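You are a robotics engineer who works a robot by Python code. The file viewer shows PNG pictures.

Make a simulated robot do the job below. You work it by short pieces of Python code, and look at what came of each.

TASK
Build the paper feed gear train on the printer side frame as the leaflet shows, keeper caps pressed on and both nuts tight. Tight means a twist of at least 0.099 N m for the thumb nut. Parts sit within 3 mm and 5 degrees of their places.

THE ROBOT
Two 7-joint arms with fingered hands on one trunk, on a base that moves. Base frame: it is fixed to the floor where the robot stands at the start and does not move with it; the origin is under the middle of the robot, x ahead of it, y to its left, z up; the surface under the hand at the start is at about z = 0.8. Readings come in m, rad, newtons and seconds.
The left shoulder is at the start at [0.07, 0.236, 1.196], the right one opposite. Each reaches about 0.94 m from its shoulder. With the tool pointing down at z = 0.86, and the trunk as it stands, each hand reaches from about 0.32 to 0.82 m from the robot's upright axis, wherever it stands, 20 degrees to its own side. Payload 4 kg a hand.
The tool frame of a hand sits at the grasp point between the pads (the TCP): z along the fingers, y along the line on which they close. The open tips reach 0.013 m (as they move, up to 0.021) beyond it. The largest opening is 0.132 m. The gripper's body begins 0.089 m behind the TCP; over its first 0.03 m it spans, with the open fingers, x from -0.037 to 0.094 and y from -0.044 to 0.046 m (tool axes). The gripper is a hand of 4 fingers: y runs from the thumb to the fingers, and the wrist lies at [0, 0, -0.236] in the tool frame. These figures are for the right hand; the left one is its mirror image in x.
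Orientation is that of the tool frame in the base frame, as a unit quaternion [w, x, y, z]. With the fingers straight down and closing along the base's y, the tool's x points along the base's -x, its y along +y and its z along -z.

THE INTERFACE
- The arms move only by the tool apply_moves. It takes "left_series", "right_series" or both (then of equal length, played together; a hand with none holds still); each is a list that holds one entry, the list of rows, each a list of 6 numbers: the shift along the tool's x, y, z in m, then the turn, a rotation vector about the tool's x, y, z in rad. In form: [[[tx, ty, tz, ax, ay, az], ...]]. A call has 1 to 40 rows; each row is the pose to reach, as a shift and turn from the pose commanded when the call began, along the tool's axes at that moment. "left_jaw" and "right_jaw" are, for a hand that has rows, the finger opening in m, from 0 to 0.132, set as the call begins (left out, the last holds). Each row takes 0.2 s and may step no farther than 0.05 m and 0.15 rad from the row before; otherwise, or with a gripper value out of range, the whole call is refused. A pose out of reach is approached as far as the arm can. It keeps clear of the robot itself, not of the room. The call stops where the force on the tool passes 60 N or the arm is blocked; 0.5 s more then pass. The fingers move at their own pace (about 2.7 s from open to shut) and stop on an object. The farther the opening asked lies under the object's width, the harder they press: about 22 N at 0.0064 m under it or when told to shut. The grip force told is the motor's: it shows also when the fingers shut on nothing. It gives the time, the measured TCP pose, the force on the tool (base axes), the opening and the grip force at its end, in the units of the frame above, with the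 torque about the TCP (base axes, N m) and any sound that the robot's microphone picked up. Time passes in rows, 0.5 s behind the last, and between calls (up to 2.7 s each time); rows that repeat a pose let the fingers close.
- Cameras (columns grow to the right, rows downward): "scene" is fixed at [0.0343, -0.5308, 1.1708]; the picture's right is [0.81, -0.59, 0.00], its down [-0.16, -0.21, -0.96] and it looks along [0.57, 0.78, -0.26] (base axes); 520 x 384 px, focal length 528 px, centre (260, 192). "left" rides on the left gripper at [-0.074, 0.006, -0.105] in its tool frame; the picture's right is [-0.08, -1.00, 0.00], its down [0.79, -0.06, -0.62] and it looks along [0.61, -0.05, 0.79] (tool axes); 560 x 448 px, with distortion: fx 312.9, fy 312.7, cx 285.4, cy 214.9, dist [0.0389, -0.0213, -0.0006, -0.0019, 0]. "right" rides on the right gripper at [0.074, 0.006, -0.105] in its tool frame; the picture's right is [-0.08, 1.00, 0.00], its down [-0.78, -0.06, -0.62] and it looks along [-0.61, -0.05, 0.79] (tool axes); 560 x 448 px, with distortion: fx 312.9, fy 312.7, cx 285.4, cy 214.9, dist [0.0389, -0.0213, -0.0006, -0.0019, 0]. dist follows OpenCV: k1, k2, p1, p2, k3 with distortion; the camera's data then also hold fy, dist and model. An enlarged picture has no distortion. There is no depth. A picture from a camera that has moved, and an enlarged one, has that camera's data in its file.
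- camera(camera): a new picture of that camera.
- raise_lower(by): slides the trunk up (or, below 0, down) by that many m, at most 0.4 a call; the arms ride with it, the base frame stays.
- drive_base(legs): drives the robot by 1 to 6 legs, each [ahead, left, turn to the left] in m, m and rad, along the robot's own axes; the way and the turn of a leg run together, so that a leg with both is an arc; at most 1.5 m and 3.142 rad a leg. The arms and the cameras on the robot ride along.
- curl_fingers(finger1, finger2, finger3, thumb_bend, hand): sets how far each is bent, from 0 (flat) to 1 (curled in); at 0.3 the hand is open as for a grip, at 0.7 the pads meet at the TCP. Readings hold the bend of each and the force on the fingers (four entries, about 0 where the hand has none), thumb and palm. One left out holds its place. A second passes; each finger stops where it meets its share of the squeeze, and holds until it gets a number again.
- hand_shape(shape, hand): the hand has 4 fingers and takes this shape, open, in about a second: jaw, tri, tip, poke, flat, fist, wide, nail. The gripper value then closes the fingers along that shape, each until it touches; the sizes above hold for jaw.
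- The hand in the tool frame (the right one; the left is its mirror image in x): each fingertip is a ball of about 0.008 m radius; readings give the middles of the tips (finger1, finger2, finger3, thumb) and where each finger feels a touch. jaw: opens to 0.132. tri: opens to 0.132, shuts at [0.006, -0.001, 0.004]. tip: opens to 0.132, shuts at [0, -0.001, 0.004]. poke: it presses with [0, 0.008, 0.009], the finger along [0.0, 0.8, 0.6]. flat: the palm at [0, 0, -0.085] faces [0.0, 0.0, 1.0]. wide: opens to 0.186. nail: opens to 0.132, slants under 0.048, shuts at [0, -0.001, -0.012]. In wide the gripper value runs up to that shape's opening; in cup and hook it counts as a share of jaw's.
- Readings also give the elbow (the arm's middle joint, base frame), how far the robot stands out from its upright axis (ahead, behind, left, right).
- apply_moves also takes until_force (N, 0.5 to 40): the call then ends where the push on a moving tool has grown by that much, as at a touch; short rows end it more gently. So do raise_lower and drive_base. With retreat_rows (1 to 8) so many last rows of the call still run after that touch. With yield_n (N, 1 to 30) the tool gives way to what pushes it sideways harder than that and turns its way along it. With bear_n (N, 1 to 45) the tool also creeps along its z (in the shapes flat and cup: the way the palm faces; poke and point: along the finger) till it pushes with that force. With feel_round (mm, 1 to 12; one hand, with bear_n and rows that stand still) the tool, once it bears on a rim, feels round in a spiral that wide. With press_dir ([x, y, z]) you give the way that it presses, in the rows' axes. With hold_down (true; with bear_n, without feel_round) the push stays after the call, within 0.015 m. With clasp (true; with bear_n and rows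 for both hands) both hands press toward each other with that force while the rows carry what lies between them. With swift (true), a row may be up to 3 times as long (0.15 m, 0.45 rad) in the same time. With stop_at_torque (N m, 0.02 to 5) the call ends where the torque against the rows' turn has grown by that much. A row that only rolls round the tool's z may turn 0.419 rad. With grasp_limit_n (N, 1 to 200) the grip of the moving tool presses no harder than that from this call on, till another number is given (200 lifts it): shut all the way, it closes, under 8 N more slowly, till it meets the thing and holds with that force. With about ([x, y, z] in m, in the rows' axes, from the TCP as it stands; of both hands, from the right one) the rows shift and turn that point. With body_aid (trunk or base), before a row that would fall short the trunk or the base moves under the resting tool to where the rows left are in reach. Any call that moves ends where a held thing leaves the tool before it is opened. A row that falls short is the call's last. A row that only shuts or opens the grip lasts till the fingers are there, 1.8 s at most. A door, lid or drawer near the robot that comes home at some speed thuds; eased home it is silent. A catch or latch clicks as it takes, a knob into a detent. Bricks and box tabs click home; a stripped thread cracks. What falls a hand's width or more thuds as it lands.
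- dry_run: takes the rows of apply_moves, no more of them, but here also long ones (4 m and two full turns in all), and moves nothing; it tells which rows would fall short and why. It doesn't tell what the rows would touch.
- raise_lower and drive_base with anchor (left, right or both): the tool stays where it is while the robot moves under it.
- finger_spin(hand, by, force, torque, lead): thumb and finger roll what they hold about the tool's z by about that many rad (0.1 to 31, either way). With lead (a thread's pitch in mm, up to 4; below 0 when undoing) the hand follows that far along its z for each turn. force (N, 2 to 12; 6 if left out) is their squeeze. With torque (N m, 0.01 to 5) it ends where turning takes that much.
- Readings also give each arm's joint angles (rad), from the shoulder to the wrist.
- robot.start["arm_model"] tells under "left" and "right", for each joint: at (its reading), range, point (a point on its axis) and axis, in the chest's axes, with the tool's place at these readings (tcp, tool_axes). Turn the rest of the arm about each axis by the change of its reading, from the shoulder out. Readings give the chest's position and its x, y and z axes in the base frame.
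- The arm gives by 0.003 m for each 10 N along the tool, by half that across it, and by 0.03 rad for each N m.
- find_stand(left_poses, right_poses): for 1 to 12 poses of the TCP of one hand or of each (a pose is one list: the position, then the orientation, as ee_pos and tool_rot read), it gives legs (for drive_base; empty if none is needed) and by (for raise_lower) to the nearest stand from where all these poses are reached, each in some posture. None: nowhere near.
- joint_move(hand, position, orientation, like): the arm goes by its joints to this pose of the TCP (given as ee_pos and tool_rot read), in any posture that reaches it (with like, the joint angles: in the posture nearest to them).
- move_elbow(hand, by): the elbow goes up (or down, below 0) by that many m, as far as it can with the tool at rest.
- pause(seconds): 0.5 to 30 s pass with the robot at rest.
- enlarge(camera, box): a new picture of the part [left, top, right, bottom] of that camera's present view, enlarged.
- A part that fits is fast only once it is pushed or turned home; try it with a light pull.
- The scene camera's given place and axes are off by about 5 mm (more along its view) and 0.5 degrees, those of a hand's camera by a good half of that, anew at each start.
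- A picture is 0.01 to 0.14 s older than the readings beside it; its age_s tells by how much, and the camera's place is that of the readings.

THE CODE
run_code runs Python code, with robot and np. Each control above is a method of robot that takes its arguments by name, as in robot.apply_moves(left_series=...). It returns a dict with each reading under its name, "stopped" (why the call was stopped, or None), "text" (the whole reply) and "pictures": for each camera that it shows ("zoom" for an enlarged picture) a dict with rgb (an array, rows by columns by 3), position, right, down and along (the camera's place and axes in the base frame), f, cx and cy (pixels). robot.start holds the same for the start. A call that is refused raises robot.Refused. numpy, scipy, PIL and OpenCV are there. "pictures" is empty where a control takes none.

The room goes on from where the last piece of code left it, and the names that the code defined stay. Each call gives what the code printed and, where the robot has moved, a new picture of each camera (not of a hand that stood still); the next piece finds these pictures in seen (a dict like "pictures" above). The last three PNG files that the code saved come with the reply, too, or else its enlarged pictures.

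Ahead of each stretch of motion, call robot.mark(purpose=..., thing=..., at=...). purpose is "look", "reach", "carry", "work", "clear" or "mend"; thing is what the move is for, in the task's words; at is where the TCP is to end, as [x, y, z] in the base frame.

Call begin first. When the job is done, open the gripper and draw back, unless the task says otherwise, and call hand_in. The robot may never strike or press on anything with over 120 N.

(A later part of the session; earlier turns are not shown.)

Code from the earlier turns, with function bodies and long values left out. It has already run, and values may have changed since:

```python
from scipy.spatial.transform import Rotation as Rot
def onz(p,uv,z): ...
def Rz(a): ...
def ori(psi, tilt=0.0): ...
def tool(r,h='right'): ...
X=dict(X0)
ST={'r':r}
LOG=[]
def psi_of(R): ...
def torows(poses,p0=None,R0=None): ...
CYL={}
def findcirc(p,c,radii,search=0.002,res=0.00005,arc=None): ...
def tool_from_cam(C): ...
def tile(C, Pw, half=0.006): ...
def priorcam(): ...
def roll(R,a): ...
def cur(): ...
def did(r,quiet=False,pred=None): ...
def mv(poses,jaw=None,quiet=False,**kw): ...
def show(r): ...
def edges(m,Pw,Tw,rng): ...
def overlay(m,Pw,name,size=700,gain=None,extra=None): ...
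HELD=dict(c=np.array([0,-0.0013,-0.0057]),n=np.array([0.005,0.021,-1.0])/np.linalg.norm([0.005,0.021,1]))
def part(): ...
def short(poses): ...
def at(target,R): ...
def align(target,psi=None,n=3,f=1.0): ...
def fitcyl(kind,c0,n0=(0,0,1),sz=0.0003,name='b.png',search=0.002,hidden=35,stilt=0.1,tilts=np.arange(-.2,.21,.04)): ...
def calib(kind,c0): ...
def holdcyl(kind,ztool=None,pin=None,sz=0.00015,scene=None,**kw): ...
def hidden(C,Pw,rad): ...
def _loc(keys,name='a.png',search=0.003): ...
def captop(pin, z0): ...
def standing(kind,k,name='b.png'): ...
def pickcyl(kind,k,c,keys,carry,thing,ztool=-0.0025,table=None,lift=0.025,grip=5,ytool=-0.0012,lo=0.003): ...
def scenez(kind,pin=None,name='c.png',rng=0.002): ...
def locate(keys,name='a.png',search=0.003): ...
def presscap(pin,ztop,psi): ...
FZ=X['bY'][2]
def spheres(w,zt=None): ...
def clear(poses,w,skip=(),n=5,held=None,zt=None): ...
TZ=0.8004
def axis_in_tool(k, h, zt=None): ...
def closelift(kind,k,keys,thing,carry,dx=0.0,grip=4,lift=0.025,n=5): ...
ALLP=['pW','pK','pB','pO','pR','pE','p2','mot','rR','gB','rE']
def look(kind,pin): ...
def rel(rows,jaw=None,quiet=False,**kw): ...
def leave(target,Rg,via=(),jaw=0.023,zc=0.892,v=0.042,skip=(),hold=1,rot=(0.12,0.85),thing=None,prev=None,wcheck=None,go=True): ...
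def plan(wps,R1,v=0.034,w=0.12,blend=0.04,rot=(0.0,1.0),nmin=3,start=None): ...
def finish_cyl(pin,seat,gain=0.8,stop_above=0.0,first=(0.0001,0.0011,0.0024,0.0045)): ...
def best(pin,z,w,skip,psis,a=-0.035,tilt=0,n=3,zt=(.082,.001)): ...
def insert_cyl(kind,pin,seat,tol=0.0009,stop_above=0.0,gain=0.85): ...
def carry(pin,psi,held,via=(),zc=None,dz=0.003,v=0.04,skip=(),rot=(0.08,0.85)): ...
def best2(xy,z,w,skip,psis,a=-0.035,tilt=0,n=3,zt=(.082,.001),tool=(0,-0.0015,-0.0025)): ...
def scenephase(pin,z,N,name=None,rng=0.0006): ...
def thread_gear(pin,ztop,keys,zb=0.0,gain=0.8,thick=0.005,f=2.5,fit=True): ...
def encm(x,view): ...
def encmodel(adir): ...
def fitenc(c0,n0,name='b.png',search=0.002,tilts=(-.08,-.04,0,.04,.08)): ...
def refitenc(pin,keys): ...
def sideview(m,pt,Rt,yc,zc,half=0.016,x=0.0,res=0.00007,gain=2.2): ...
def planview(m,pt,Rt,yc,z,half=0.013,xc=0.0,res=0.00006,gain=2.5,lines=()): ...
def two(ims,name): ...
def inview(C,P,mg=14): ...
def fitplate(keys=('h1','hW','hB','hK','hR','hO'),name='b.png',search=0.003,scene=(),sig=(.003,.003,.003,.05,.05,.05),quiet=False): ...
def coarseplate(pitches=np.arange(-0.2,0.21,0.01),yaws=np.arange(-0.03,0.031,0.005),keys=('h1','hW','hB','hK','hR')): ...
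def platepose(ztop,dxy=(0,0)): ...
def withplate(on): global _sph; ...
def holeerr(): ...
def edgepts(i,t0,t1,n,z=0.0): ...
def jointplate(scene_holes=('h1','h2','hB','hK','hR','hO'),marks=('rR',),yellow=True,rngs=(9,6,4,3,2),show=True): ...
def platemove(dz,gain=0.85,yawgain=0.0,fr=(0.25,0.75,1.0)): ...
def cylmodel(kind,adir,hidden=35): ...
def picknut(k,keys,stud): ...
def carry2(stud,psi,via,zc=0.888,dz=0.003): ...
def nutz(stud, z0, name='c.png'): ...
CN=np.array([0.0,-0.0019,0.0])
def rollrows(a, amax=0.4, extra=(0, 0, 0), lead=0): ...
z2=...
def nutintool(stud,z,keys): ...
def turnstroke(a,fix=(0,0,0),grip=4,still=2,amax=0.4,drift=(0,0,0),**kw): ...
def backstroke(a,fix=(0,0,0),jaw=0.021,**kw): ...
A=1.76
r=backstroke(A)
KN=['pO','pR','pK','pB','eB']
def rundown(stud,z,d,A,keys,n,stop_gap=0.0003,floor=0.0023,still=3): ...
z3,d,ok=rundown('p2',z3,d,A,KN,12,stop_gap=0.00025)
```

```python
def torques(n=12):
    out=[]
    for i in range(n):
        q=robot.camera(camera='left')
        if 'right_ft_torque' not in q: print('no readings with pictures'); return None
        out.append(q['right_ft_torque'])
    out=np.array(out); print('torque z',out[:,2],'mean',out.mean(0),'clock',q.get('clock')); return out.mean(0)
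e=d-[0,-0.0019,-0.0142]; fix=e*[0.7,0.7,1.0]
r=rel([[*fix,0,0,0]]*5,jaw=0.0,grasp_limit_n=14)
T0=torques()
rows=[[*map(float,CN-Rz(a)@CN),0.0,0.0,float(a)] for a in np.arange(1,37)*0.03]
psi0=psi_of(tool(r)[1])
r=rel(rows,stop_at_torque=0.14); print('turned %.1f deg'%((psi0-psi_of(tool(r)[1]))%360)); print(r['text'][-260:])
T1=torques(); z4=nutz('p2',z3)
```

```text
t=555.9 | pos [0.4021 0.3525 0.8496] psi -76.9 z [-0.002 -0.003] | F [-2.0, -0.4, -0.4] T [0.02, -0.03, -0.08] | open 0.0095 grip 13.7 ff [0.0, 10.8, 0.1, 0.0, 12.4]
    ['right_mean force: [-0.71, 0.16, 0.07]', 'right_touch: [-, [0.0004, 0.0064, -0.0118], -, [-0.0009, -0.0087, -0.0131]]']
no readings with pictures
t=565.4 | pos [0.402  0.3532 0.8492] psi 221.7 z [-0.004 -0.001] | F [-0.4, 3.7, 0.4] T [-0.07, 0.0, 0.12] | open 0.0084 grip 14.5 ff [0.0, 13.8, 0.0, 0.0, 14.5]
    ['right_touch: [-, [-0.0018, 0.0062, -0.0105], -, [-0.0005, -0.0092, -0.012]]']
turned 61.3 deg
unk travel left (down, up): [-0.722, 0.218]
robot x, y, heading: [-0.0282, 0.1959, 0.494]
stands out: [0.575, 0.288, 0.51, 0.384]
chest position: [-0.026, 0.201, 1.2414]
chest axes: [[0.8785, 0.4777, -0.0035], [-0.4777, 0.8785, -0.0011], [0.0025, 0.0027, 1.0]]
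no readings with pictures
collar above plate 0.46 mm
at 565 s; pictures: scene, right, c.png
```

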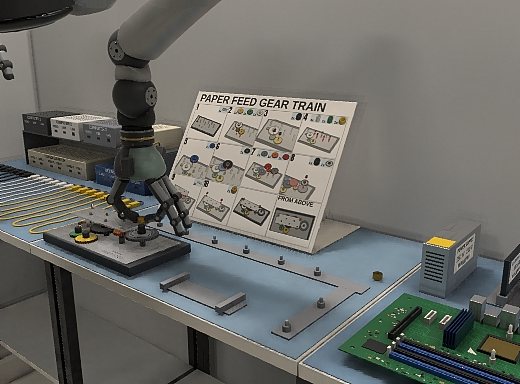

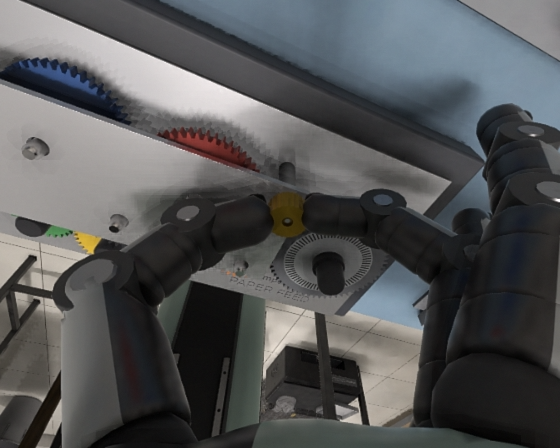

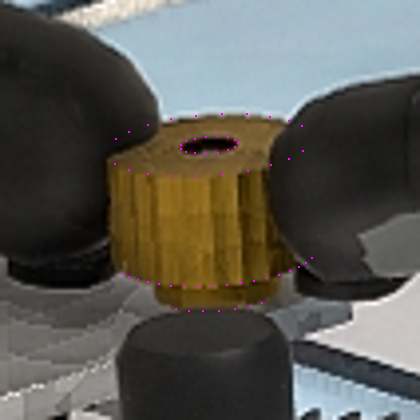

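```python
def torques(n=6):
    est=ST['est']; out=[]; Fs=[]
    for i in range(n):
        q=robot.pause(seconds=0.5); out.append(q['right_ft_torque']); Fs.append(q.get('right_mean force'))
    out=np.array(out); print('torque z',out[:,2],'mean',out.mean(0),'F',np.mean(Fs,0),'ff',q['right_finger forces'],q.get('heard','')); return out.mean(0)
T1=torques(6)
free=np.array([L['right_ft_torque'] for L in LOG if 'right_ft_torque' in L and L['right_gripper_force']<0.3]); print('free readings: mean',free.mean(0),'sd',free.std(0),len(free))
```

```text
torque z [0.16 0.1  0.08 0.13 0.11 0.08] mean [-0.0567 -0.0283  0.11  ] F [-0.23    2.9483  0.155 ] ff [0.0, 13.3, 0.0, 0.1, 14.0, 0.0] 
free readings: mean [-0.001   0.0032  0.0001] sd [0.0264 0.0275 0.0194] 87
at 568 s; pictures: scene
```

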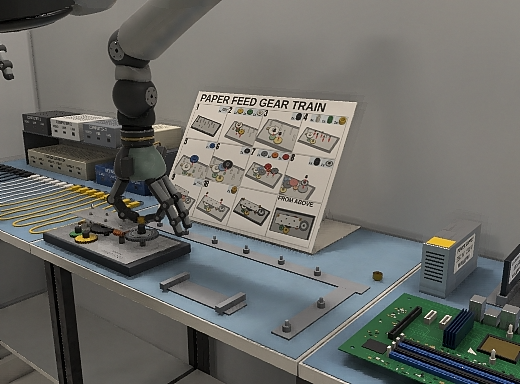

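```python
rows=[[0,0,0,0,0,0]]*3+[[*map(float,CN-Rz(a)@CN),0.0,0.0,float(a)] for a in np.arange(1,11)*0.03]
psi0=psi_of(tool(ST['r'])[1])
r=rel(rows,jaw=0.0,grasp_limit_n=19,stop_at_torque=0.07); print('turned %.1f deg'%((psi0-psi_of(tool(r)[1]))%360))
T1=torques(5); z4=nutz('p2',z4)
```

```text
t=571.3 | pos [0.4046 0.3533 0.8493] psi 204.0 z [0.001 0.004] | F [7.1, 4.2, -0.8] T [-0.07, 0.08, 0.06] | open 0.008 grip 19.2 ff [0.1, 19.6, 0.0, 0.0, 17.0]
    ['right_touch: [-, [-0.0014, 0.0063, -0.0107], -, [-0.0013, -0.0089, -0.0128]]']
turned 17.7 deg
torque z [0.11 0.1  0.1  0.1  0.08] mean [-0.06   0.046  0.098] F [ 7.444  4.594 -0.148] ff [0.0, 19.5, 0.0, 0.1, 16.8, 0.1] 
collar above plate 0.46 mm
at 574 s; pictures: scene, right, c.png
```

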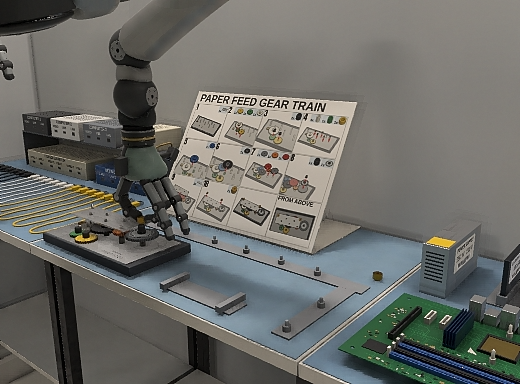

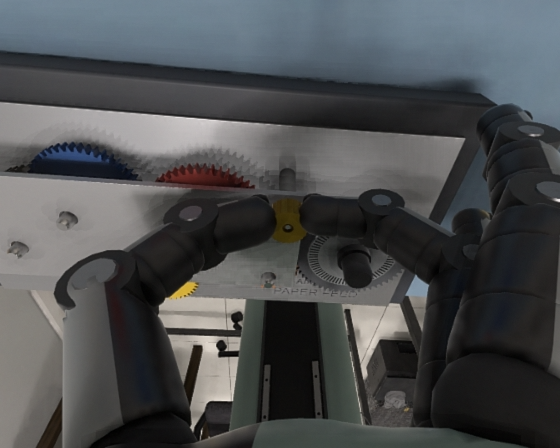

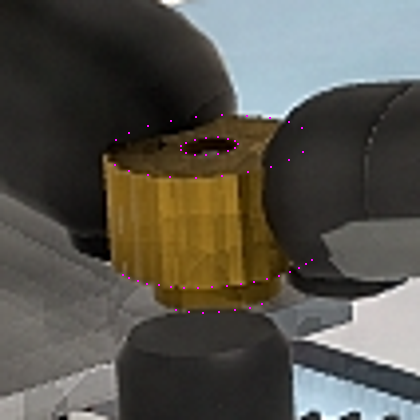

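```python
print(ST['r']['right_fingertips'])
did(ST['r'],quiet=True); LOG.pop()
def knurl(stud,z,keys,name='b.png',NR=24):
    d=nutintool(stud,z,keys); c=np.array([*X[stud][:2],z]); m=tile(ST['C'],c,0.011); c,q=findcirc(m,c,0.0022,0.001)
    pt,Rt=cur(); ax=np.arctan2(Rt[1,0],Rt[0,0]); out=[]; pts=[]
    for a0 in (ax,ax+np.pi):
        a=a0+np.radians(np.arange(-37.5,37.5,0.5)); P=c+0.0078*np.stack([np.cos(a),np.sin(a),0*a],-1); T=np.stack([-np.sin(a),np.cos(a),0*a],-1)
        uv,nn,s,gm,_=edges(m,P,T,7); q=uv+nn*s[:,None]; W_=np.array([onz(m,x,c[2]) for x in q])-c; rr=np.hypot(W_[:,0],W_[:,1]); aa=np.arctan2(W_[:,1],W_[:,0]); pts.append(W_+c)
        rr=rr-np.polyval(np.polyfit(a-a0,rr,2),a-a0); h=(np.clip(rr,-3e-4,3e-4)*np.exp(1j*NR*aa)).mean(); out.append(h)
    overlay(m,np.vstack(pts)[::2],name,420)
    ph=np.degrees(np.angle(sum(out)))/NR%(360/NR); print('knurl angle %.1f of %.0f deg'%(ph,360/NR),'(arcs: %s, depth %s)'%(np.round(np.degrees(np.angle(out))/NR%(360/NR),1),np.round(np.abs(out)*1000,3)),'hand %.1f'%(psi_of(Rt)%360)); return d,ph
d,k0=knurl('p2',z4,['pO','pK','pB','pW'])
```

```text
[[0.0226, 0.0779, 0.0041], [-0.0001, 0.01, -0.0108], [-0.0233, 0.0808, 0.0032], [0.0002, -0.0156, -0.0125]]
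located [0.4038 0.3516 0.8502] z [0.001  0.0016] psi 204.07 ['pO', 'pB', 'pW', 'nutA'] shift [0.7 1.9 0.5] max res 0.11
nut top in tool [-0.0031 -0.0017 -0.0139]
knurl angle 7.0 of 15 deg (arcs: [7.  6.9], depth [0.067 0.053]) hand 204.1
at 574 s; pictures: a.png, b.png
```

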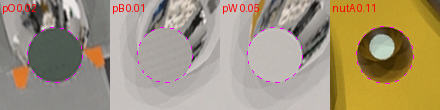

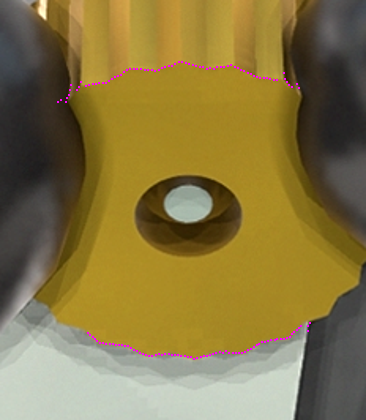

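```python
r=rel([[0,0,0,0,0,0]]*2+[[*(np.array(q[:3])+np.array([-0.0012,0,-0.0005])*min(1,(i+1)/2)),*q[3:]] for i,q in enumerate(rollrows(-0.9,0.35))],jaw=0.021,grasp_limit_n=200)
d,k1=knurl('p2',z4,['pO','pK','pB','pR','eB']); z4=nutz('p2',z4)
```

```text
t=577.8 | pos [0.4003 0.3513 0.852 ] psi 255.6 z [0.002 0.001] | F [0.0, 0.3, 0.1] T [0.01, 0.0, -0.01] | open 0.0221 grip 0.1 ff [0.1, 0.1, 0.0, 0.0, 0.1]
located [0.4006 0.3501 0.8511] z [ 0.0015 -0.0001] psi 255.73 ['pK', 'pR', 'eB', 'nutA'] shift [-0.3  2.2  1.3] max res 0.12
   located minus aim (mm): [-3.2 -2.3  0.4] turn (mrad) [-1.7 -0.5  1.7]
nut top in tool [ 0.0016 -0.0007 -0.0129]
knurl angle 7.6 of 15 deg (arcs: [7.4 7.7], depth [0.067 0.066]) hand 255.7
collar above plate 0.56 mm
at 578 s; pictures: scene, right, a.png, b.png, c.png
```

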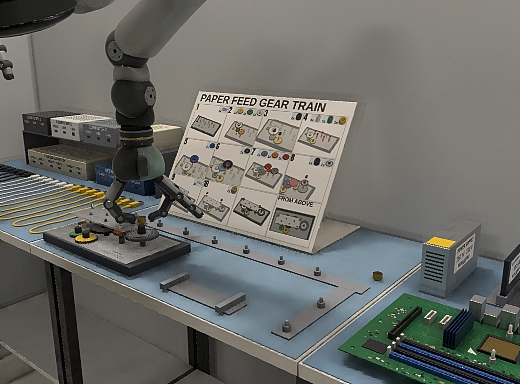

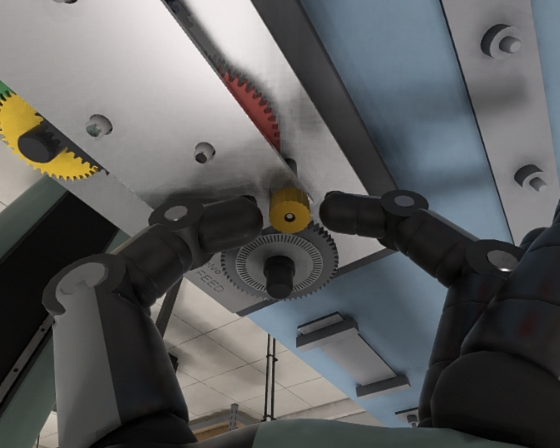

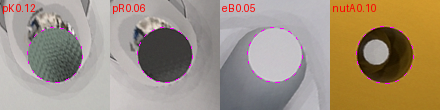

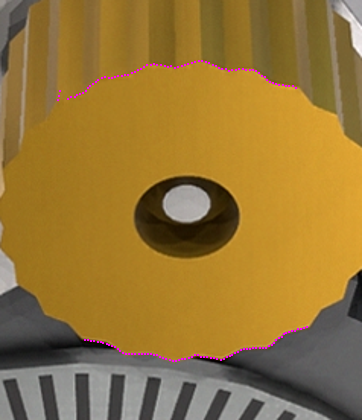

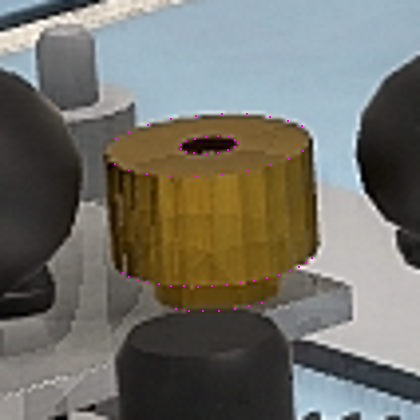

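```python
fix=np.array([0.0011,0.0008,0.0011])
r=rel([[*fix,0,0,0]]*7,jaw=0.0,grasp_limit_n=21)
KN2=['pO','pK','pB','pR','eB']
d,k1=knurl('p2',z4,KN2)
if abs(d[0])<0.0013:
    rows=[[*map(float,CN-Rz(a)@CN),0.0,0.0,float(a)] for a in np.arange(1,11)*0.03]
    r=rel(rows,stop_at_torque=0.15)
    T1=torques(4); d,k2=knurl('p2',z4,KN2)
```

```text
t=579.6 | pos [0.4028 0.3545 0.8483] psi 255.5 z [ 0.003 -0.   ] | F [0.9, 2.8, -0.2] T [-0.05, -0.06, -0.01] | open 0.0092 grip 20.7 ff [0.1, 17.0, 0.1, 0.1, 17.2]
    ['right_mean force: [0.15, 1.11, 0.29]', 'right_touch: [-, [-0.0006, 0.0061, -0.0115], -, [-0.0017, -0.0101, -0.0138]]']
located [0.4025 0.3524 0.8489] z [ 0.0032 -0.0011] psi 255.56 ['pK', 'pB', 'pR', 'eB', 'nutA'] shift [0.1 0.9 0.3] max res 0.08
   located minus aim (mm): [ 0.9  1.4 -1.1] turn (mrad) [-1.  -1.7 -3. ]
nut top in tool [-0.0011 -0.002  -0.0153]
knurl angle 7.4 of 15 deg (arcs: [7.6 7.1], depth [0.071 0.063]) hand 255.6
t=582.1 | pos [0.4021 0.3524 0.8485] psi 238.4 z [-0.001  0.002] | F [-0.1, -0.1, 0.3] T [-0.02, 0.01, 0.03] | open 0.0095 grip 15.7 ff [0.0, 8.9, 0.1, 0.0, 8.9]
    ['right_touch: [-, [-0.0004, 0.0065, -0.0109], -, [-0.0005, -0.0089, -0.013]]']
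torque z [0.04 0.06 0.09 0.04] mean [-0.0025 -0.025   0.0575] F [ 0.0625 -0.875   0.1625] ff [0.0, 17.2, 0.1, 0.0, 16.7, 0.0] 
located [0.4016 0.3513 0.8492] z [-0.0014  0.0011] psi 238.46 ['pK', 'pB', 'pR', 'nutA'] shift [0.1 1.3 0.7] max res 0.05
   located minus aim (mm): [-0.6 -0.6  0.3] turn (mrad) [2.2 4.6 1.6]
nut top in tool [-0.0002 -0.0015 -0.015 ]
knurl angle 7.4 of 15 deg (arcs: [7.4 7.3], depth [0.067 0.051]) hand 238.5
at 584 s; pictures: scene, right, a.png, b.png
```

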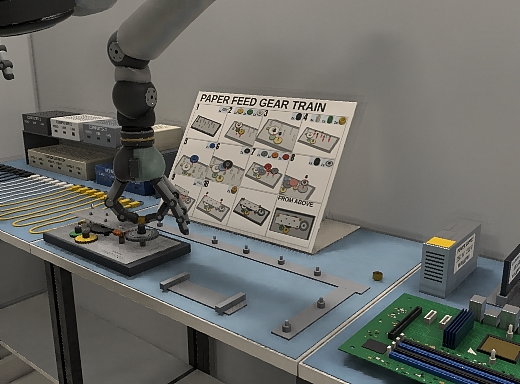

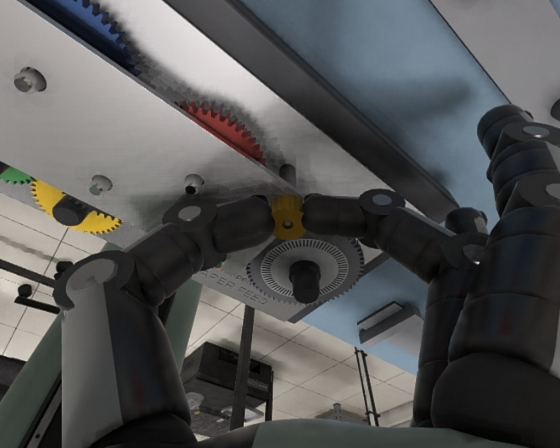

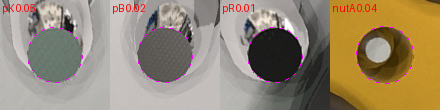

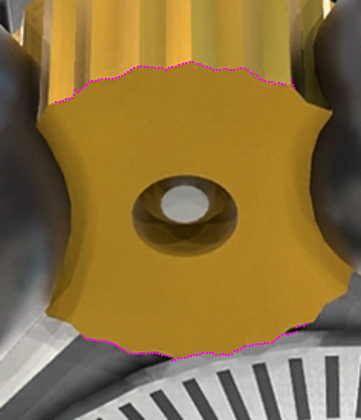

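```python
def tighten(a,stud,z,keys,first=0,n=4,**kw):
    m_=int(np.ceil(a/0.03)); rows=[[0,0,0,0,0,0]]*first+[[*map(float,CN-Rz(x)@CN),0.0,0.0,float(x)] for x in np.linspace(0,a,m_+1)[1:]]
    r=rel(rows,**kw); T=torques(n); d,k=knurl(stud,z,keys); return T,d,k
T1,d,k3=tighten(0.16,'p2',z4,KN2,first=2,jaw=0.0,grasp_limit_n=200)
```

```text
t=586.0 | pos [0.4018 0.352  0.8483] psi 229.5 z [ 0.004 -0.   ] | F [1.2, -0.2, -0.4] T [-0.03, -0.02, 0.15] | open 0.0084 grip 22.5 ff [0.0, 20.3, 0.0, 0.1, 20.4]
    ['right_touch: [-, [-0.0007, 0.0055, -0.0112], -, [0.0015, -0.0094, -0.0128]]']
torque z [0.14 0.14 0.15 0.18] mean [-0.015  -0.03    0.1525] F [ 0.14   -0.0725 -0.025 ] ff [0.0, 20.3, 0.0, 0.1, 20.0, 0.0] 
located [0.4013 0.3509 0.8491] z [0.0044 0.0001] psi 229.56 ['pO', 'pK', 'pB', 'nutA'] shift [0.9 1.8 0.5] max res 0.12
   located minus aim (mm): [-0.2 -0.1 -0.1] turn (mrad) [-1.  -5.9  4.6]
nut top in tool [ 0.0002 -0.0013 -0.0151]
knurl angle 4.7 of 15 deg (arcs: [4.8 4.7], depth [0.064 0.066]) hand 229.6
at 588 s; pictures: scene, right, a.png, b.png
```

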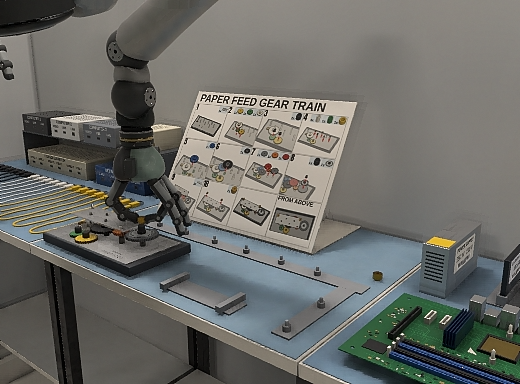

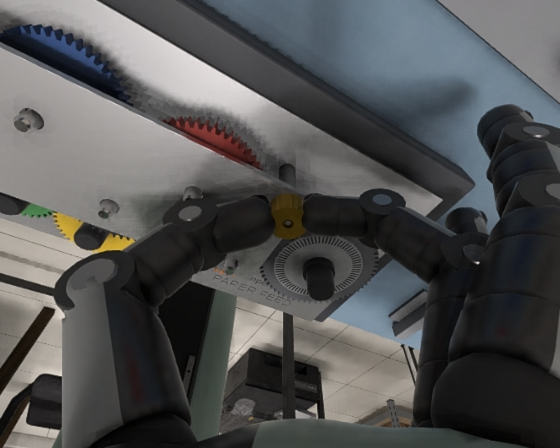

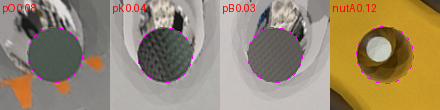

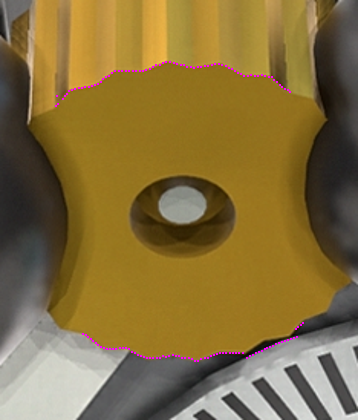

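```python
CYL['nut2']=[X['p2'][0],X['p2'][1],0.008,z4]
print('n1'); best2(X['n1'],TZ+0.001,0.025,['n1'],[0,5,10,15,42,45,48,84,87,90,93],zt=None,a=-0.035,n=3)
print('n1 sag'); best2(X['n1'],TZ+0.001,0.012,['n1'],[5,10,15,45,48,87,90],zt=(.089,-.002),a=-0.035,n=3)
print('p1'); best2(X['p1'],FZ+0.0295,0.021,['stud1','post1','plate'],[-40,-30,-20,0,100,110,115,120],zt=(.088,-.001),a=-0.0,n=3)
```

```text
n1
  0: psu 10.0(thumb@0), leaflet 25.0(spare@0), strip1 27.9(thumb@0)
  5: psu 6.8(thumb@0), strip1 24.8(spare@0), pegr1 26.1(spare@0)
  10: psu 4.4(thumb@0), strip1 16.3(spare@0), pegr1 18.9(spare@0)
  15: psu 3.3(thumb@0), strip1 8.4(spare@0), pegr1 10.7(spare@0)
  42: strip1 1.7(spare@0), pegr1 3.4(spare@0), psu 9.1(thumb@0)
  45: strip1 2.6(spare@0), pegr1 8.0(spare@0), psu 10.4(thumb@0)
  48: strip1 1.7(spare@0), pegr1 3.1(spare@0), psu 11.8(thumb@0)
  84: strip2 1.7(spare@0), strip1 5.4(finger@0), psu 17.1(cam@0)
  87: strip2 1.7(spare@0), strip1 5.2(finger@0), psu 14.1(cam@0)
  90: strip2 1.7(spare@0), strip1 5.0(finger@0), psu 11.1(cam@0)
  93: strip2 3.4(spare@0), strip1 4.9(finger@0), psu 8.3(cam@0)
n1 sag
  5: psu 9.9(thumb@0), strip1 19.8(spare@0), pegr1 23.7(spare@0)
  10: psu 8.0(thumb@0), strip1 13.1(spare@0), pegr1 16.8(spare@0)
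  15: strip1 5.5(spare@0), psu 7.2(thumb@0), pegr1 9.7(spare@0)
  45: strip1 -7.2(spare@0), pegr1 8.0(spare@0), psu 13.7(thumb@0)
  48: strip1 -6.3(spare@0), pegr1 3.1(spare@0), psu 15.0(thumb@0)
  87: strip2 -7.2(spare@0), strip1 1.2(spare@0), psu 14.1(cam@0)
  90: strip2 -4.6(spare@0), strip1 2.1(spare@0), psu 11.1(cam@0)
p1
  -40: pinW 5.0(thumb@0), whiteS 20.6(thumb@0), mot 22.4(thumb@0)
  -30: pinW 2.8(thumb@0), whiteS 20.1(thumb@0), white 23.3(thumb@0)
  -20: pinW 2.5(thumb@0), whiteS 20.0(thumb@0), pinB 20.4(thumb@0)
  0: pinW 7.7(thumb@0), pinB 12.8(thumb@0), blueS 20.5(thumb@0)
  100: frame 20.1(spare@0), mot 21.1(finger@0), framebase 22.1(spare@0)
  110: capG 16.2(spare@0), green 17.8(spare@0), pinW 19.4(finger@0)
  115: capG 10.9(spare@0), green 15.7(spare@0), pinG 16.5(spare@0)
  120: capG 7.2(spare@0), pinG 12.8(spare@0), pinW 15.0(finger@0)
at 588 s; pictures: none, as the robot has not moved
```

```python
n1=X['n1']; Rn1=roll(ori(89),-0.035); tn=np.array([n1[0],n1[1],TZ+0.03])
kw=dict(via=[(0.47,0.2),(0.56,0.05)],jaw=0.025,zc=0.888,skip=['stud2','post2','nut2','plate'],thing='second thumb nut',prev='thumb nut',rot=(0.09,0.9),hold=2,v=0.04)
r=leave(tn,Rn1,go=False,**kw)
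```

```text
32 pinR -0.8(thumb@0), red 2.6(thumb@0), grey 8.9(finger@0), spR 10.9(thumb@0), orange 11.8(thumb@0) every row is in reach
at 588 s; pictures: scene
```

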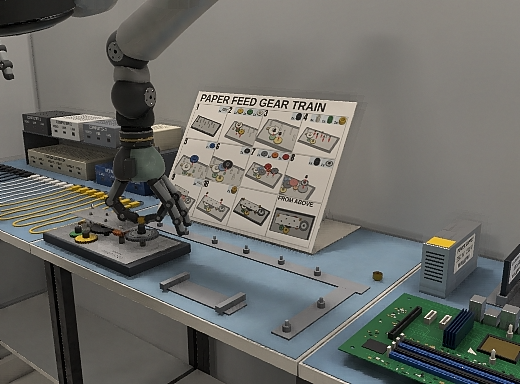

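```python
kw['hold']=1
r=leave(tn,Rn1,**kw)
locate(['n1','r1','rN','r2']); cn=standing('nut','n1')
z4=nutz('p2',z4)
```

```text
31 pinR -0.8(thumb@0), red 2.6(thumb@0), grey 8.9(finger@0), spR 10.9(thumb@0), orange 11.8(thumb@0) every row is in reach
t=596.2 | pos [ 0.6505 -0.0027  0.8293] psi 88.9 z [-0.041  0.005] | F [0.1, 1.0, 0.9] T [-0.02, -0.02, -0.01] | open 0.0262 grip 0.1 ff [0.1, 0.1, 0.0, 0.0, 0.0]
located [ 0.6498 -0.003   0.8295] z [-0.0411  0.0018] psi 88.87 ['n1'] shift [ 1.2 -0.4 -0. ] max res 0.04
   located minus aim (mm): [-1.8 -0.5 -0.9] turn (mrad) [ 1.1  6.1 -2.3]
n1 at [ 0.6516 -0.0026  0.8126] moved [ 0.  -0.2  0.3] res 0.53
collar above plate 0.56 mm
at 596 s; pictures: scene, right, a.png, b.png, c.png
```

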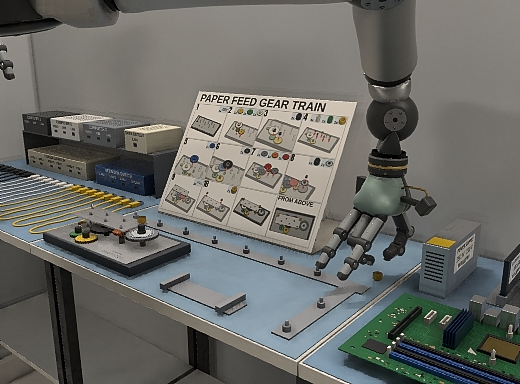

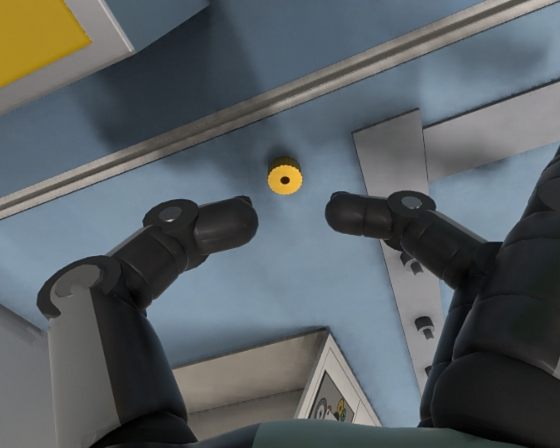

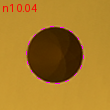

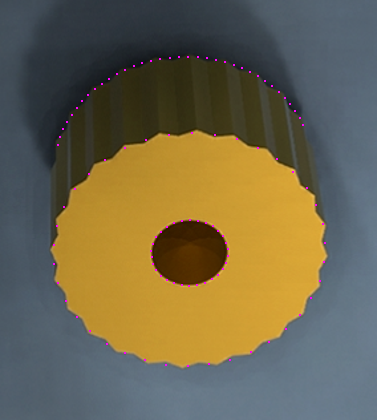

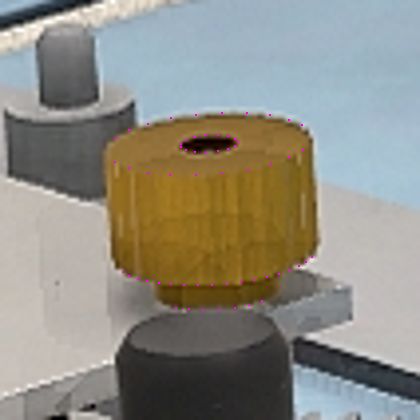

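```python
_loc3=locate
def locate(keys,name='a.png',search=0.003):
    try: return _loc3(keys,name,search)
    except Exception as e:
        Cq=priorcam(); ST['C']=Cq; ST['est']=tool_from_cam(Cq); print('no landmark in view; pose from the readings',ST['est'][0]); return ST['est']
ok=picknut('n1',['n1','r1','rN','eK'],'p1'); print(ok)
```

```text
n1 at [ 0.6516 -0.0026  0.8126] moved [ 0.  -0.2  0.3] res 0.51
t=598.2 | pos [ 0.6506 -0.0027  0.7987] psi 88.9 z [-0.042  0.   ] | F [-0.7, 0.2, 0.3] T [0.0, 0.01, 0.01] | open 0.0262 grip 0.0 ff [0.0, 0.0, 0.1, 0.0, 0.0]
located [ 0.6496 -0.0024  0.7988] z [-0.0421  0.0015] psi 88.86 ['n1'] shift [ 0.8  0.5 -0. ] max res 0.03
   located minus aim (mm): [-0.2  0.2  0.2] turn (mrad) [-0.2  1.  -0.2]
n1 at [ 0.6516 -0.0021  0.8118] moved [ 0.   0.4 -0.5] res 0.54
axis in tool [-0.0003 -0.0015 -0.0108]
t=599.9 | pos [ 0.6501 -0.0017  0.8   ] psi 88.9 z [-0.047 -0.001] | F [-1.0, -0.3, 3.7] T [-0.07, 0.32, 0.04] | open 0.0115 grip 5.3 ff [3.0, 3.4, 0.1, 0.1, 3.3]
    ['right_mean force: [-0.6, -0.27, 1.5]', 'right_touch: [[0.0229, 0.0941, 0.0011], [-0.0007, 0.0061, -0.0123], -, [-0.0003, -0.0084, -0.0114]]']
t=601.3 | pos [ 0.6509 -0.0018  0.827 ] psi 88.9 z [-0.038  0.002] | F [0.3, -0.1, 0.1] T [0.0, 0.01, -0.02] | open 0.0108 grip 5.1 ff [0.0, 4.0, 0.1, 0.0, 4.0]
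    ['right_touch: [-, [0.0002, 0.0052, -0.0113], -, [-0.0004, -0.0084, -0.0124]]']
no landmark in view; pose from the readings [ 0.6505 -0.0024  0.8262]
held top [-0.0005 -0.0009 -0.013 ] mouth [-0.0004 -0.0017 -0.001 ] n [-0.0078  0.0613] world n [-0.0212  0.0075] res 0.51 
True
at 601 s; pictures: scene, right, a.png, b.png, c.png
```

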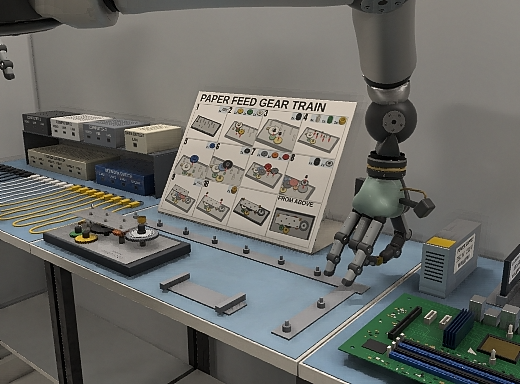

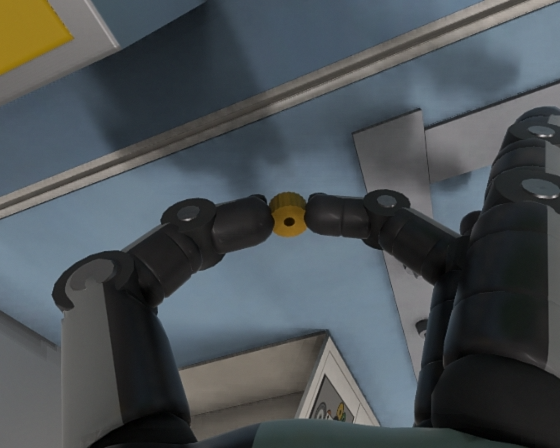

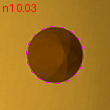

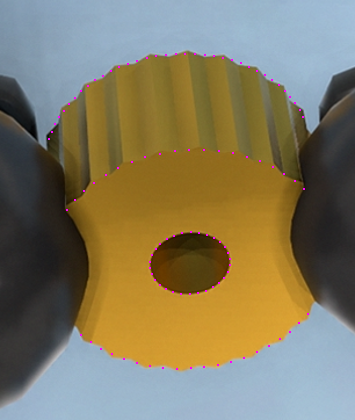

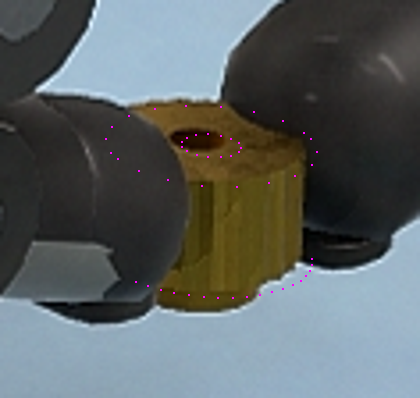

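```python
nn_=np.array([-0.005,0.01,-1.0]); HELD['n']=nn_/np.linalg.norm(nn_); HELD['top']=np.array([-0.0003,-0.0016,-0.0136]); HELD['c']=HELD['top']-HELD['n']*0.012
way=carry2('p1',112,[(0.56,0.06),(0.47,0.25),(0.41,0.43)],zc=0.89,dz=0.0035)
ALLP[:]=['pW','pB','pK','eW','rR']
if way:
    r=mv(way); look('nut','p1')
```

```text
21 plate 14.6(finger@20), capG 16.4(spare@20), capE 17.3(spare@13), post1 18.7(held@20), strip2 19.2(spare@0) every row is in reach
t=606.6 | pos [0.3541 0.4972 0.8648] psi 112.0 z [-0.009  0.004] | F [-0.4, 0.0, -0.1] T [0.02, -0.01, -0.01] | open 0.0107 grip 5.0 ff [0.0, 3.8, 0.1, 0.0, 3.8]
    ['right_touch: [-, [0.0009, 0.006, -0.0121], -, [-0.0006, -0.0086, -0.0121]]']
located [0.3544 0.4966 0.8651] z [-0.0095  0.0028] psi 111.97 ['pW', 'pB', 'eW'] shift [ 0.3  0.6 -0.5] max res 0.09
   located minus aim (mm): [-0.6  1.2  0.1] turn (mrad) [ 1.9 -1.6 -0.5]
held top [-0.0005 -0.0012 -0.0131] mouth [-0.0004 -0.0019 -0.0011] n [-0.008   0.0592] world n [-0.0483 -0.0176] res 0.53 ('mouth - pin', array([-0.49,  1.35,  3.11]))
along the ray 0.5 mm top [-0.0002 -0.0012 -0.0134] ('mouth - pin', array([-0.38,  1.04,  3.5 ]))
at 607 s; pictures: scene, right, a.png, b.png, c.png
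```

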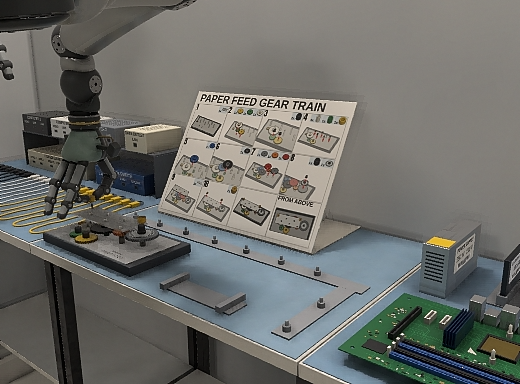

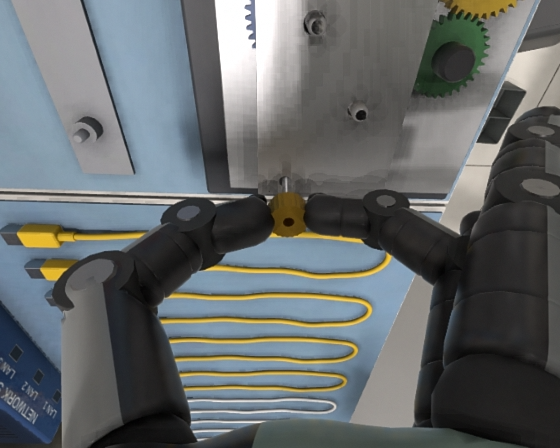

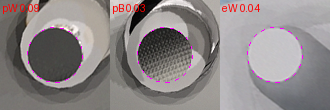

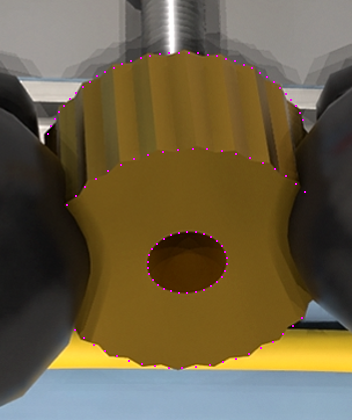

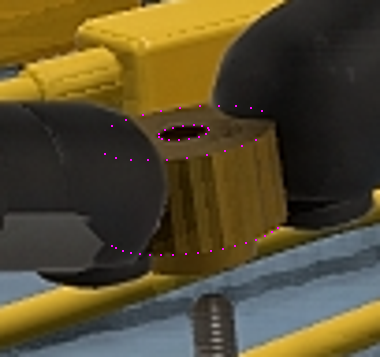

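```python
r=mv(align(X['p1']+[0,0,0.0013],n=3,f=0.9)); look('nut','p1')
```

```text
t=607.5 | pos [0.3547 0.4955 0.8617] psi 112.0 z [-0.049 -0.015] | F [0.2, -0.1, 0.1] T [0.0, -0.02, -0.02] | open 0.0107 grip 4.6 ff [0.0, 3.9, 0.0, 0.1, 3.8]
    ['right_touch: [-, [0.0006, 0.0065, -0.0118], -, [-0.0005, -0.0095, -0.0121]]']
located [0.3558 0.4951 0.8623] z [-0.0494 -0.0152] psi 112.02 ['pW', 'pB', 'eW'] shift [-0.5  0.1 -0.7] max res 0.07
   located minus aim (mm): [ 1.1 -0.5 -0.7] turn (mrad) [-2.2 -3.7  1. ]
held top [-0.0002 -0.0012 -0.0134] mouth [-0.0002 -0.0019 -0.0015] n [-0.0028  0.0604] world n [-0.0077 -0.0048] res 0.51 ('mouth - pin', array([ 1.06, -0.36,  0.58]))
along the ray 0.7 mm top [ 0.0003 -0.0011 -0.014 ] ('mouth - pin', array([ 1.22, -0.78,  1.11]))
at 608 s; pictures: scene, a.png, b.png, c.png
```

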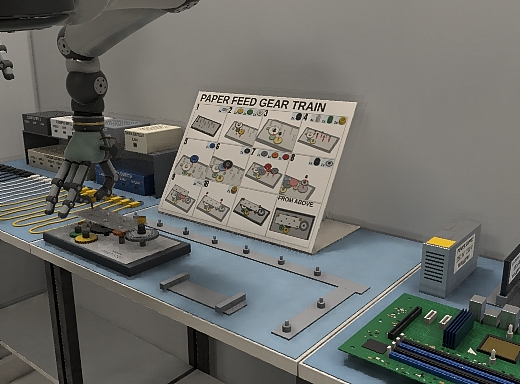

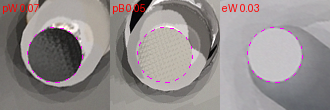

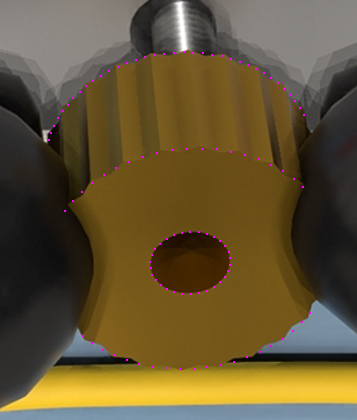

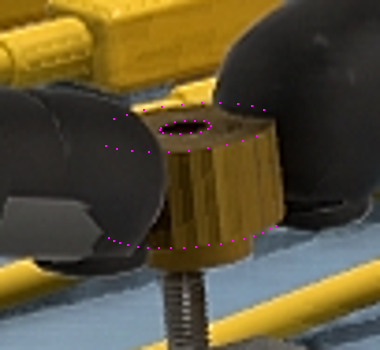

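```python
p,R=cur(); d=np.r_[-np.array([0.00115,-0.0006])*0.75,0]
zs=[0.0,0.0007,0.0014,0.0022,0.0032,0.0045,0.006,0.0073,0.0083,0.009,0.0096]
r=mv([(p+d-[0,0,z],R) for z in zs],until_force=3.0)
look('nut','p1'); print('mouth above plate %.1f'%((part()[2]-FZ-0.027)*1000))
zb=nutz('p1',part()[2]+0.012,'d.png')
```

```text
t=609.9 | pos [0.3552 0.4948 0.8524] psi 112.0 z [-0.048 -0.014] | F [-1.8, 0.4, 1.1] T [0.01, -0.02, -0.02] | open 0.0105 grip 5.5 ff [0.0, 4.2, 0.1, 0.1, 3.8]
    ['right_touch: [-, [-0.0005, 0.0054, -0.0107], -, [0.0004, -0.0072, -0.0123]]']
located [0.3548 0.4953 0.8533] z [-0.0498 -0.0133] psi 112.02 ['pW', 'pB', 'eW'] shift [-0.4  0.6 -0.1] max res 0.07
   located minus aim (mm): [-0.1 -0.3  0.6] turn (mrad) [ 1.9  0.4 -0.2]
held top [-0.0004 -0.001  -0.0134] mouth [-0.0003 -0.0017 -0.0015] n [-0.0081  0.0544] world n [-0.0037  0.0004] res 0.49 ('mouth - pin', array([-0.14, -0.07, -8.38]))
along the ray 0.4 mm top [-0.0002 -0.001  -0.0137] ('mouth - pin', array([-0.04, -0.31, -8.08]))
mouth above plate 3.4
collar above plate 3.33 mm
at 610 s; pictures: scene, right, b.png, c.png, d.png
```

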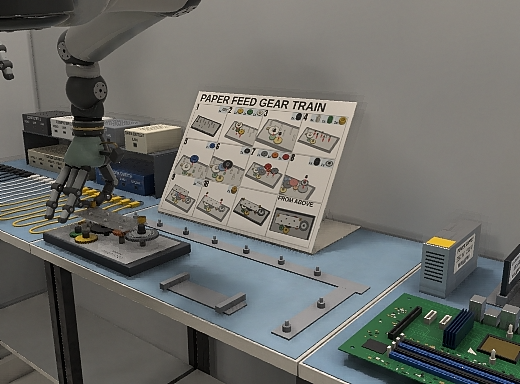

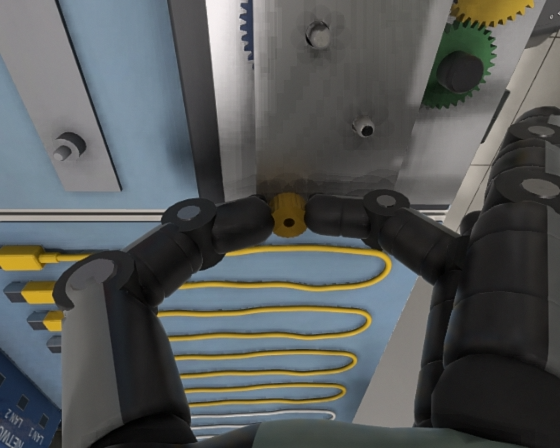

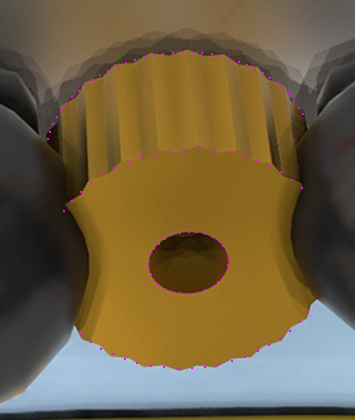

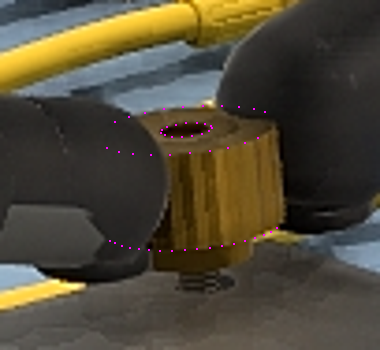

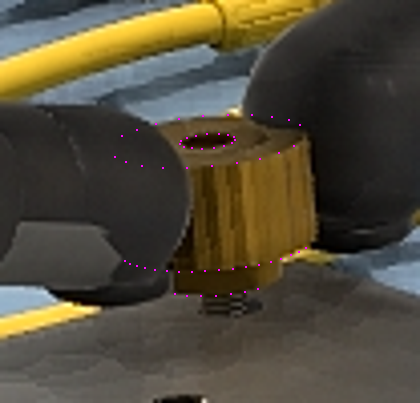

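```python
A1=np.radians(146); p,R=cur(); cw=np.array([*X['p1'][:2],0.0])*0.6+np.r_[part()[:2],0]*0.4
n=20; w=np.ones(n); w[0]=w[-1]=0.5; u=np.cumsum(w)/w.sum()
way=[(cw+Rz(-A1*x)@(p-cw)-[0,0,0.0002+0.0003*x],Rz(-A1*x)@R) for x in u]
print(clear(way,0.011,skip=['stud1','post1','plate'],zt=(.088,-.001),n=3)); s=short(way); print(s)
if s.startswith('every'):
    robot.mark(purpose='work',thing='second thumb nut',at=[float(X['p1'][0]),float(X['p1'][1]),0.85])
    r=mv(way); print(r['right_joint angles'])
    p,R=cur(); Rl=ori(psi_of(R)); pl_=np.array([*X['p1'][:2],p[2]])-Rl@CN
    first=torows([(p,R),(pl_,Rl)]); R01=Rot.from_rotvec(first[1][3:]).as_matrix(); t01=np.array(first[1][:3])
    rows=first+[[*(t01+R01@np.array(q[:3])),*Rot.from_matrix(R01@Rz(q[5])).as_rotvec()] for q in rollrows(-A1,0.38)]
    try: r=rel(rows,jaw=0.021,grasp_limit_n=200)
    except robot.Refused as e:
        print('refused',e); r=rel(first,jaw=0.021,grasp_limit_n=200); r=rel(rollrows(-A1,0.38))
    KM=['pW','pB','eW']
    zb=nutz('p1',zb-0.0003); d=nutintool('p1',zb,KM)
```

```text
pinW 3.0(thumb@17), pinB 15.3(thumb@13), blueS 21.4(thumb@13)
every row is in reach
t=614.3 | pos [0.3575 0.4974 0.8525] psi -34.4 z [0.034 0.035] | F [-3.6, 1.1, 1.2] T [-0.01, 0.01, 0.01] | open 0.0112 grip 5.3 ff [0.1, 4.2, 0.0, 0.1, 5.2]
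    ['right_touch: [-, [0.0004, 0.0062, -0.0112], -, [0.0012, -0.0077, -0.0119]]']
[1.602, -0.031, -1.85, 1.492, -1.274, 0.005, 2.623]
t=617.7 | pos [0.3551 0.4968 0.8524] psi 111.9 z [ 0. -0.] | F [0.2, 0.6, -0.3] T [0.0, 0.03, 0.0] | open 0.021 grip 0.2 ff [0.0, 0.0, 0.0, 0.0, 0.1]
collar above plate 3.08 mm
located [0.3553 0.4958 0.8522] z [-0.0008 -0.0011] psi 111.97 ['pW', 'pB', 'eW', 'nutA'] shift [ 0.1 -1.  -0.6] max res 0.10
   located minus aim (mm): [ 0.6  0.1 -0.5] turn (mrad) [-1.1  0.8  5. ]
nut top in tool [-0.0001 -0.0013 -0.0145]
at 618 s; pictures: scene, right, c.png, a.png
```

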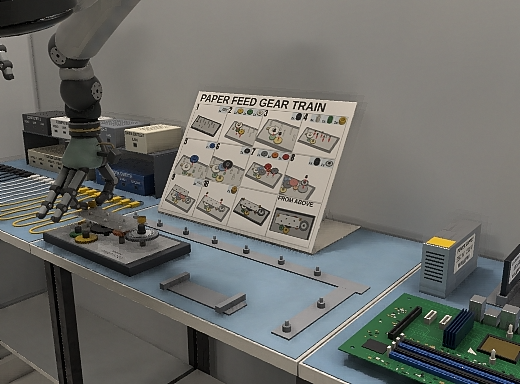

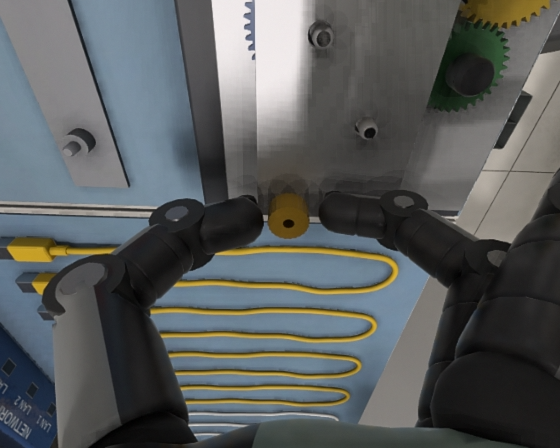

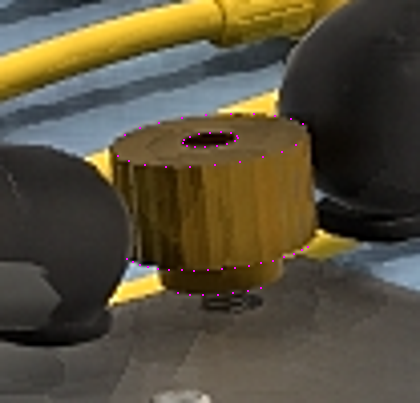

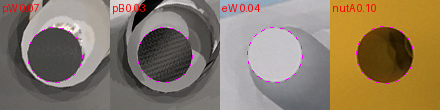

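```python
zb,d,ok=rundown('p1',zb,d,A1,KM,10,stop_gap=0.00084,floor=0.0026)
```

```text
stroke 0 F [-2.  -0.8  0.3] T [0.02, -0.02, -0.01] open 0.0111 ff [0.1, 3.0, 0.0, 0.1, 3.8] nails 3.4  
collar above plate 2.80 mm
   nut top in tool [-0.0005 -0.0009 -0.0138]
stroke 1 F [-1.2 -0.7  0.5] T [0.03, -0.03, 0.02] open 0.0106 ff [0.0, 3.5, 0.1, 0.1, 5.1] nails 3.8  
collar above plate 2.56 mm
   nut top in tool [ 0.0004 -0.0016 -0.0138]
stroke 2 F [-1.4 -0.1  0.3] T [0.02, -0.01, -0.01] open 0.0111 ff [0.0, 3.4, 0.0, 0.0, 4.0] nails 3.6  
collar above plate 2.28 mm
   nut top in tool [ 0.0006 -0.002  -0.0132]
stroke 3 F [-1.5  0.1  0.7] T [0.02, -0.06, -0.01] open 0.0108 ff [0.1, 3.3, 0.1, 0.1, 3.8] nails 3.9  
collar above plate 2.04 mm
   nut top in tool [-0.0006 -0.0023 -0.0136]
stroke 4 F [-0.4 -1.1 -0.6] T [-0.01, -0.01, 0.02] open 0.0103 ff [0.0, 4.1, 0.0, 0.1, 5.2] nails 3.3  
collar above plate 1.76 mm
   nut top in tool [ 0.0005 -0.0025 -0.0129]
stroke 5 F [-0.7  0.3  0.2] T [0.01, -0.01, 0.01] open 0.0102 ff [0.0, 3.8, 0.0, 0.0, 3.3] nails 3.7  
collar above plate 1.48 mm
   nut top in tool [ 0.0008 -0.0021 -0.0132]
stroke 6 F [0.3 0.3 0.5] T [-0.02, -0.04, 0.02] open 0.0108 ff [0.0, 3.6, 0.1, 0.0, 3.7] nails 3.1  
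collar above plate 1.24 mm
   nut top in tool [ 0.0002 -0.0017 -0.0134]
stroke 7 F [-0.1 -0.6  0. ] T [0.02, 0.01, 0.03] open 0.0107 ff [0.0, 3.6, 0.0, 0.0, 4.2] nails 2.6  
collar above plate 1.01 mm
   nut top in tool [ 0.0002 -0.0017 -0.014 ]
stroke 8 F [-0.6  0.   1.2] T [-0.01, -0.01, 0.04] open 0.0098 ff [0.1, 3.8, 0.0, 0.1, 3.9] nails 1.8  
collar above plate 0.72 mm
   nut top in tool [ 0.0006 -0.002  -0.0142]
at 676 s; pictures: scene, c.png, a.png
```

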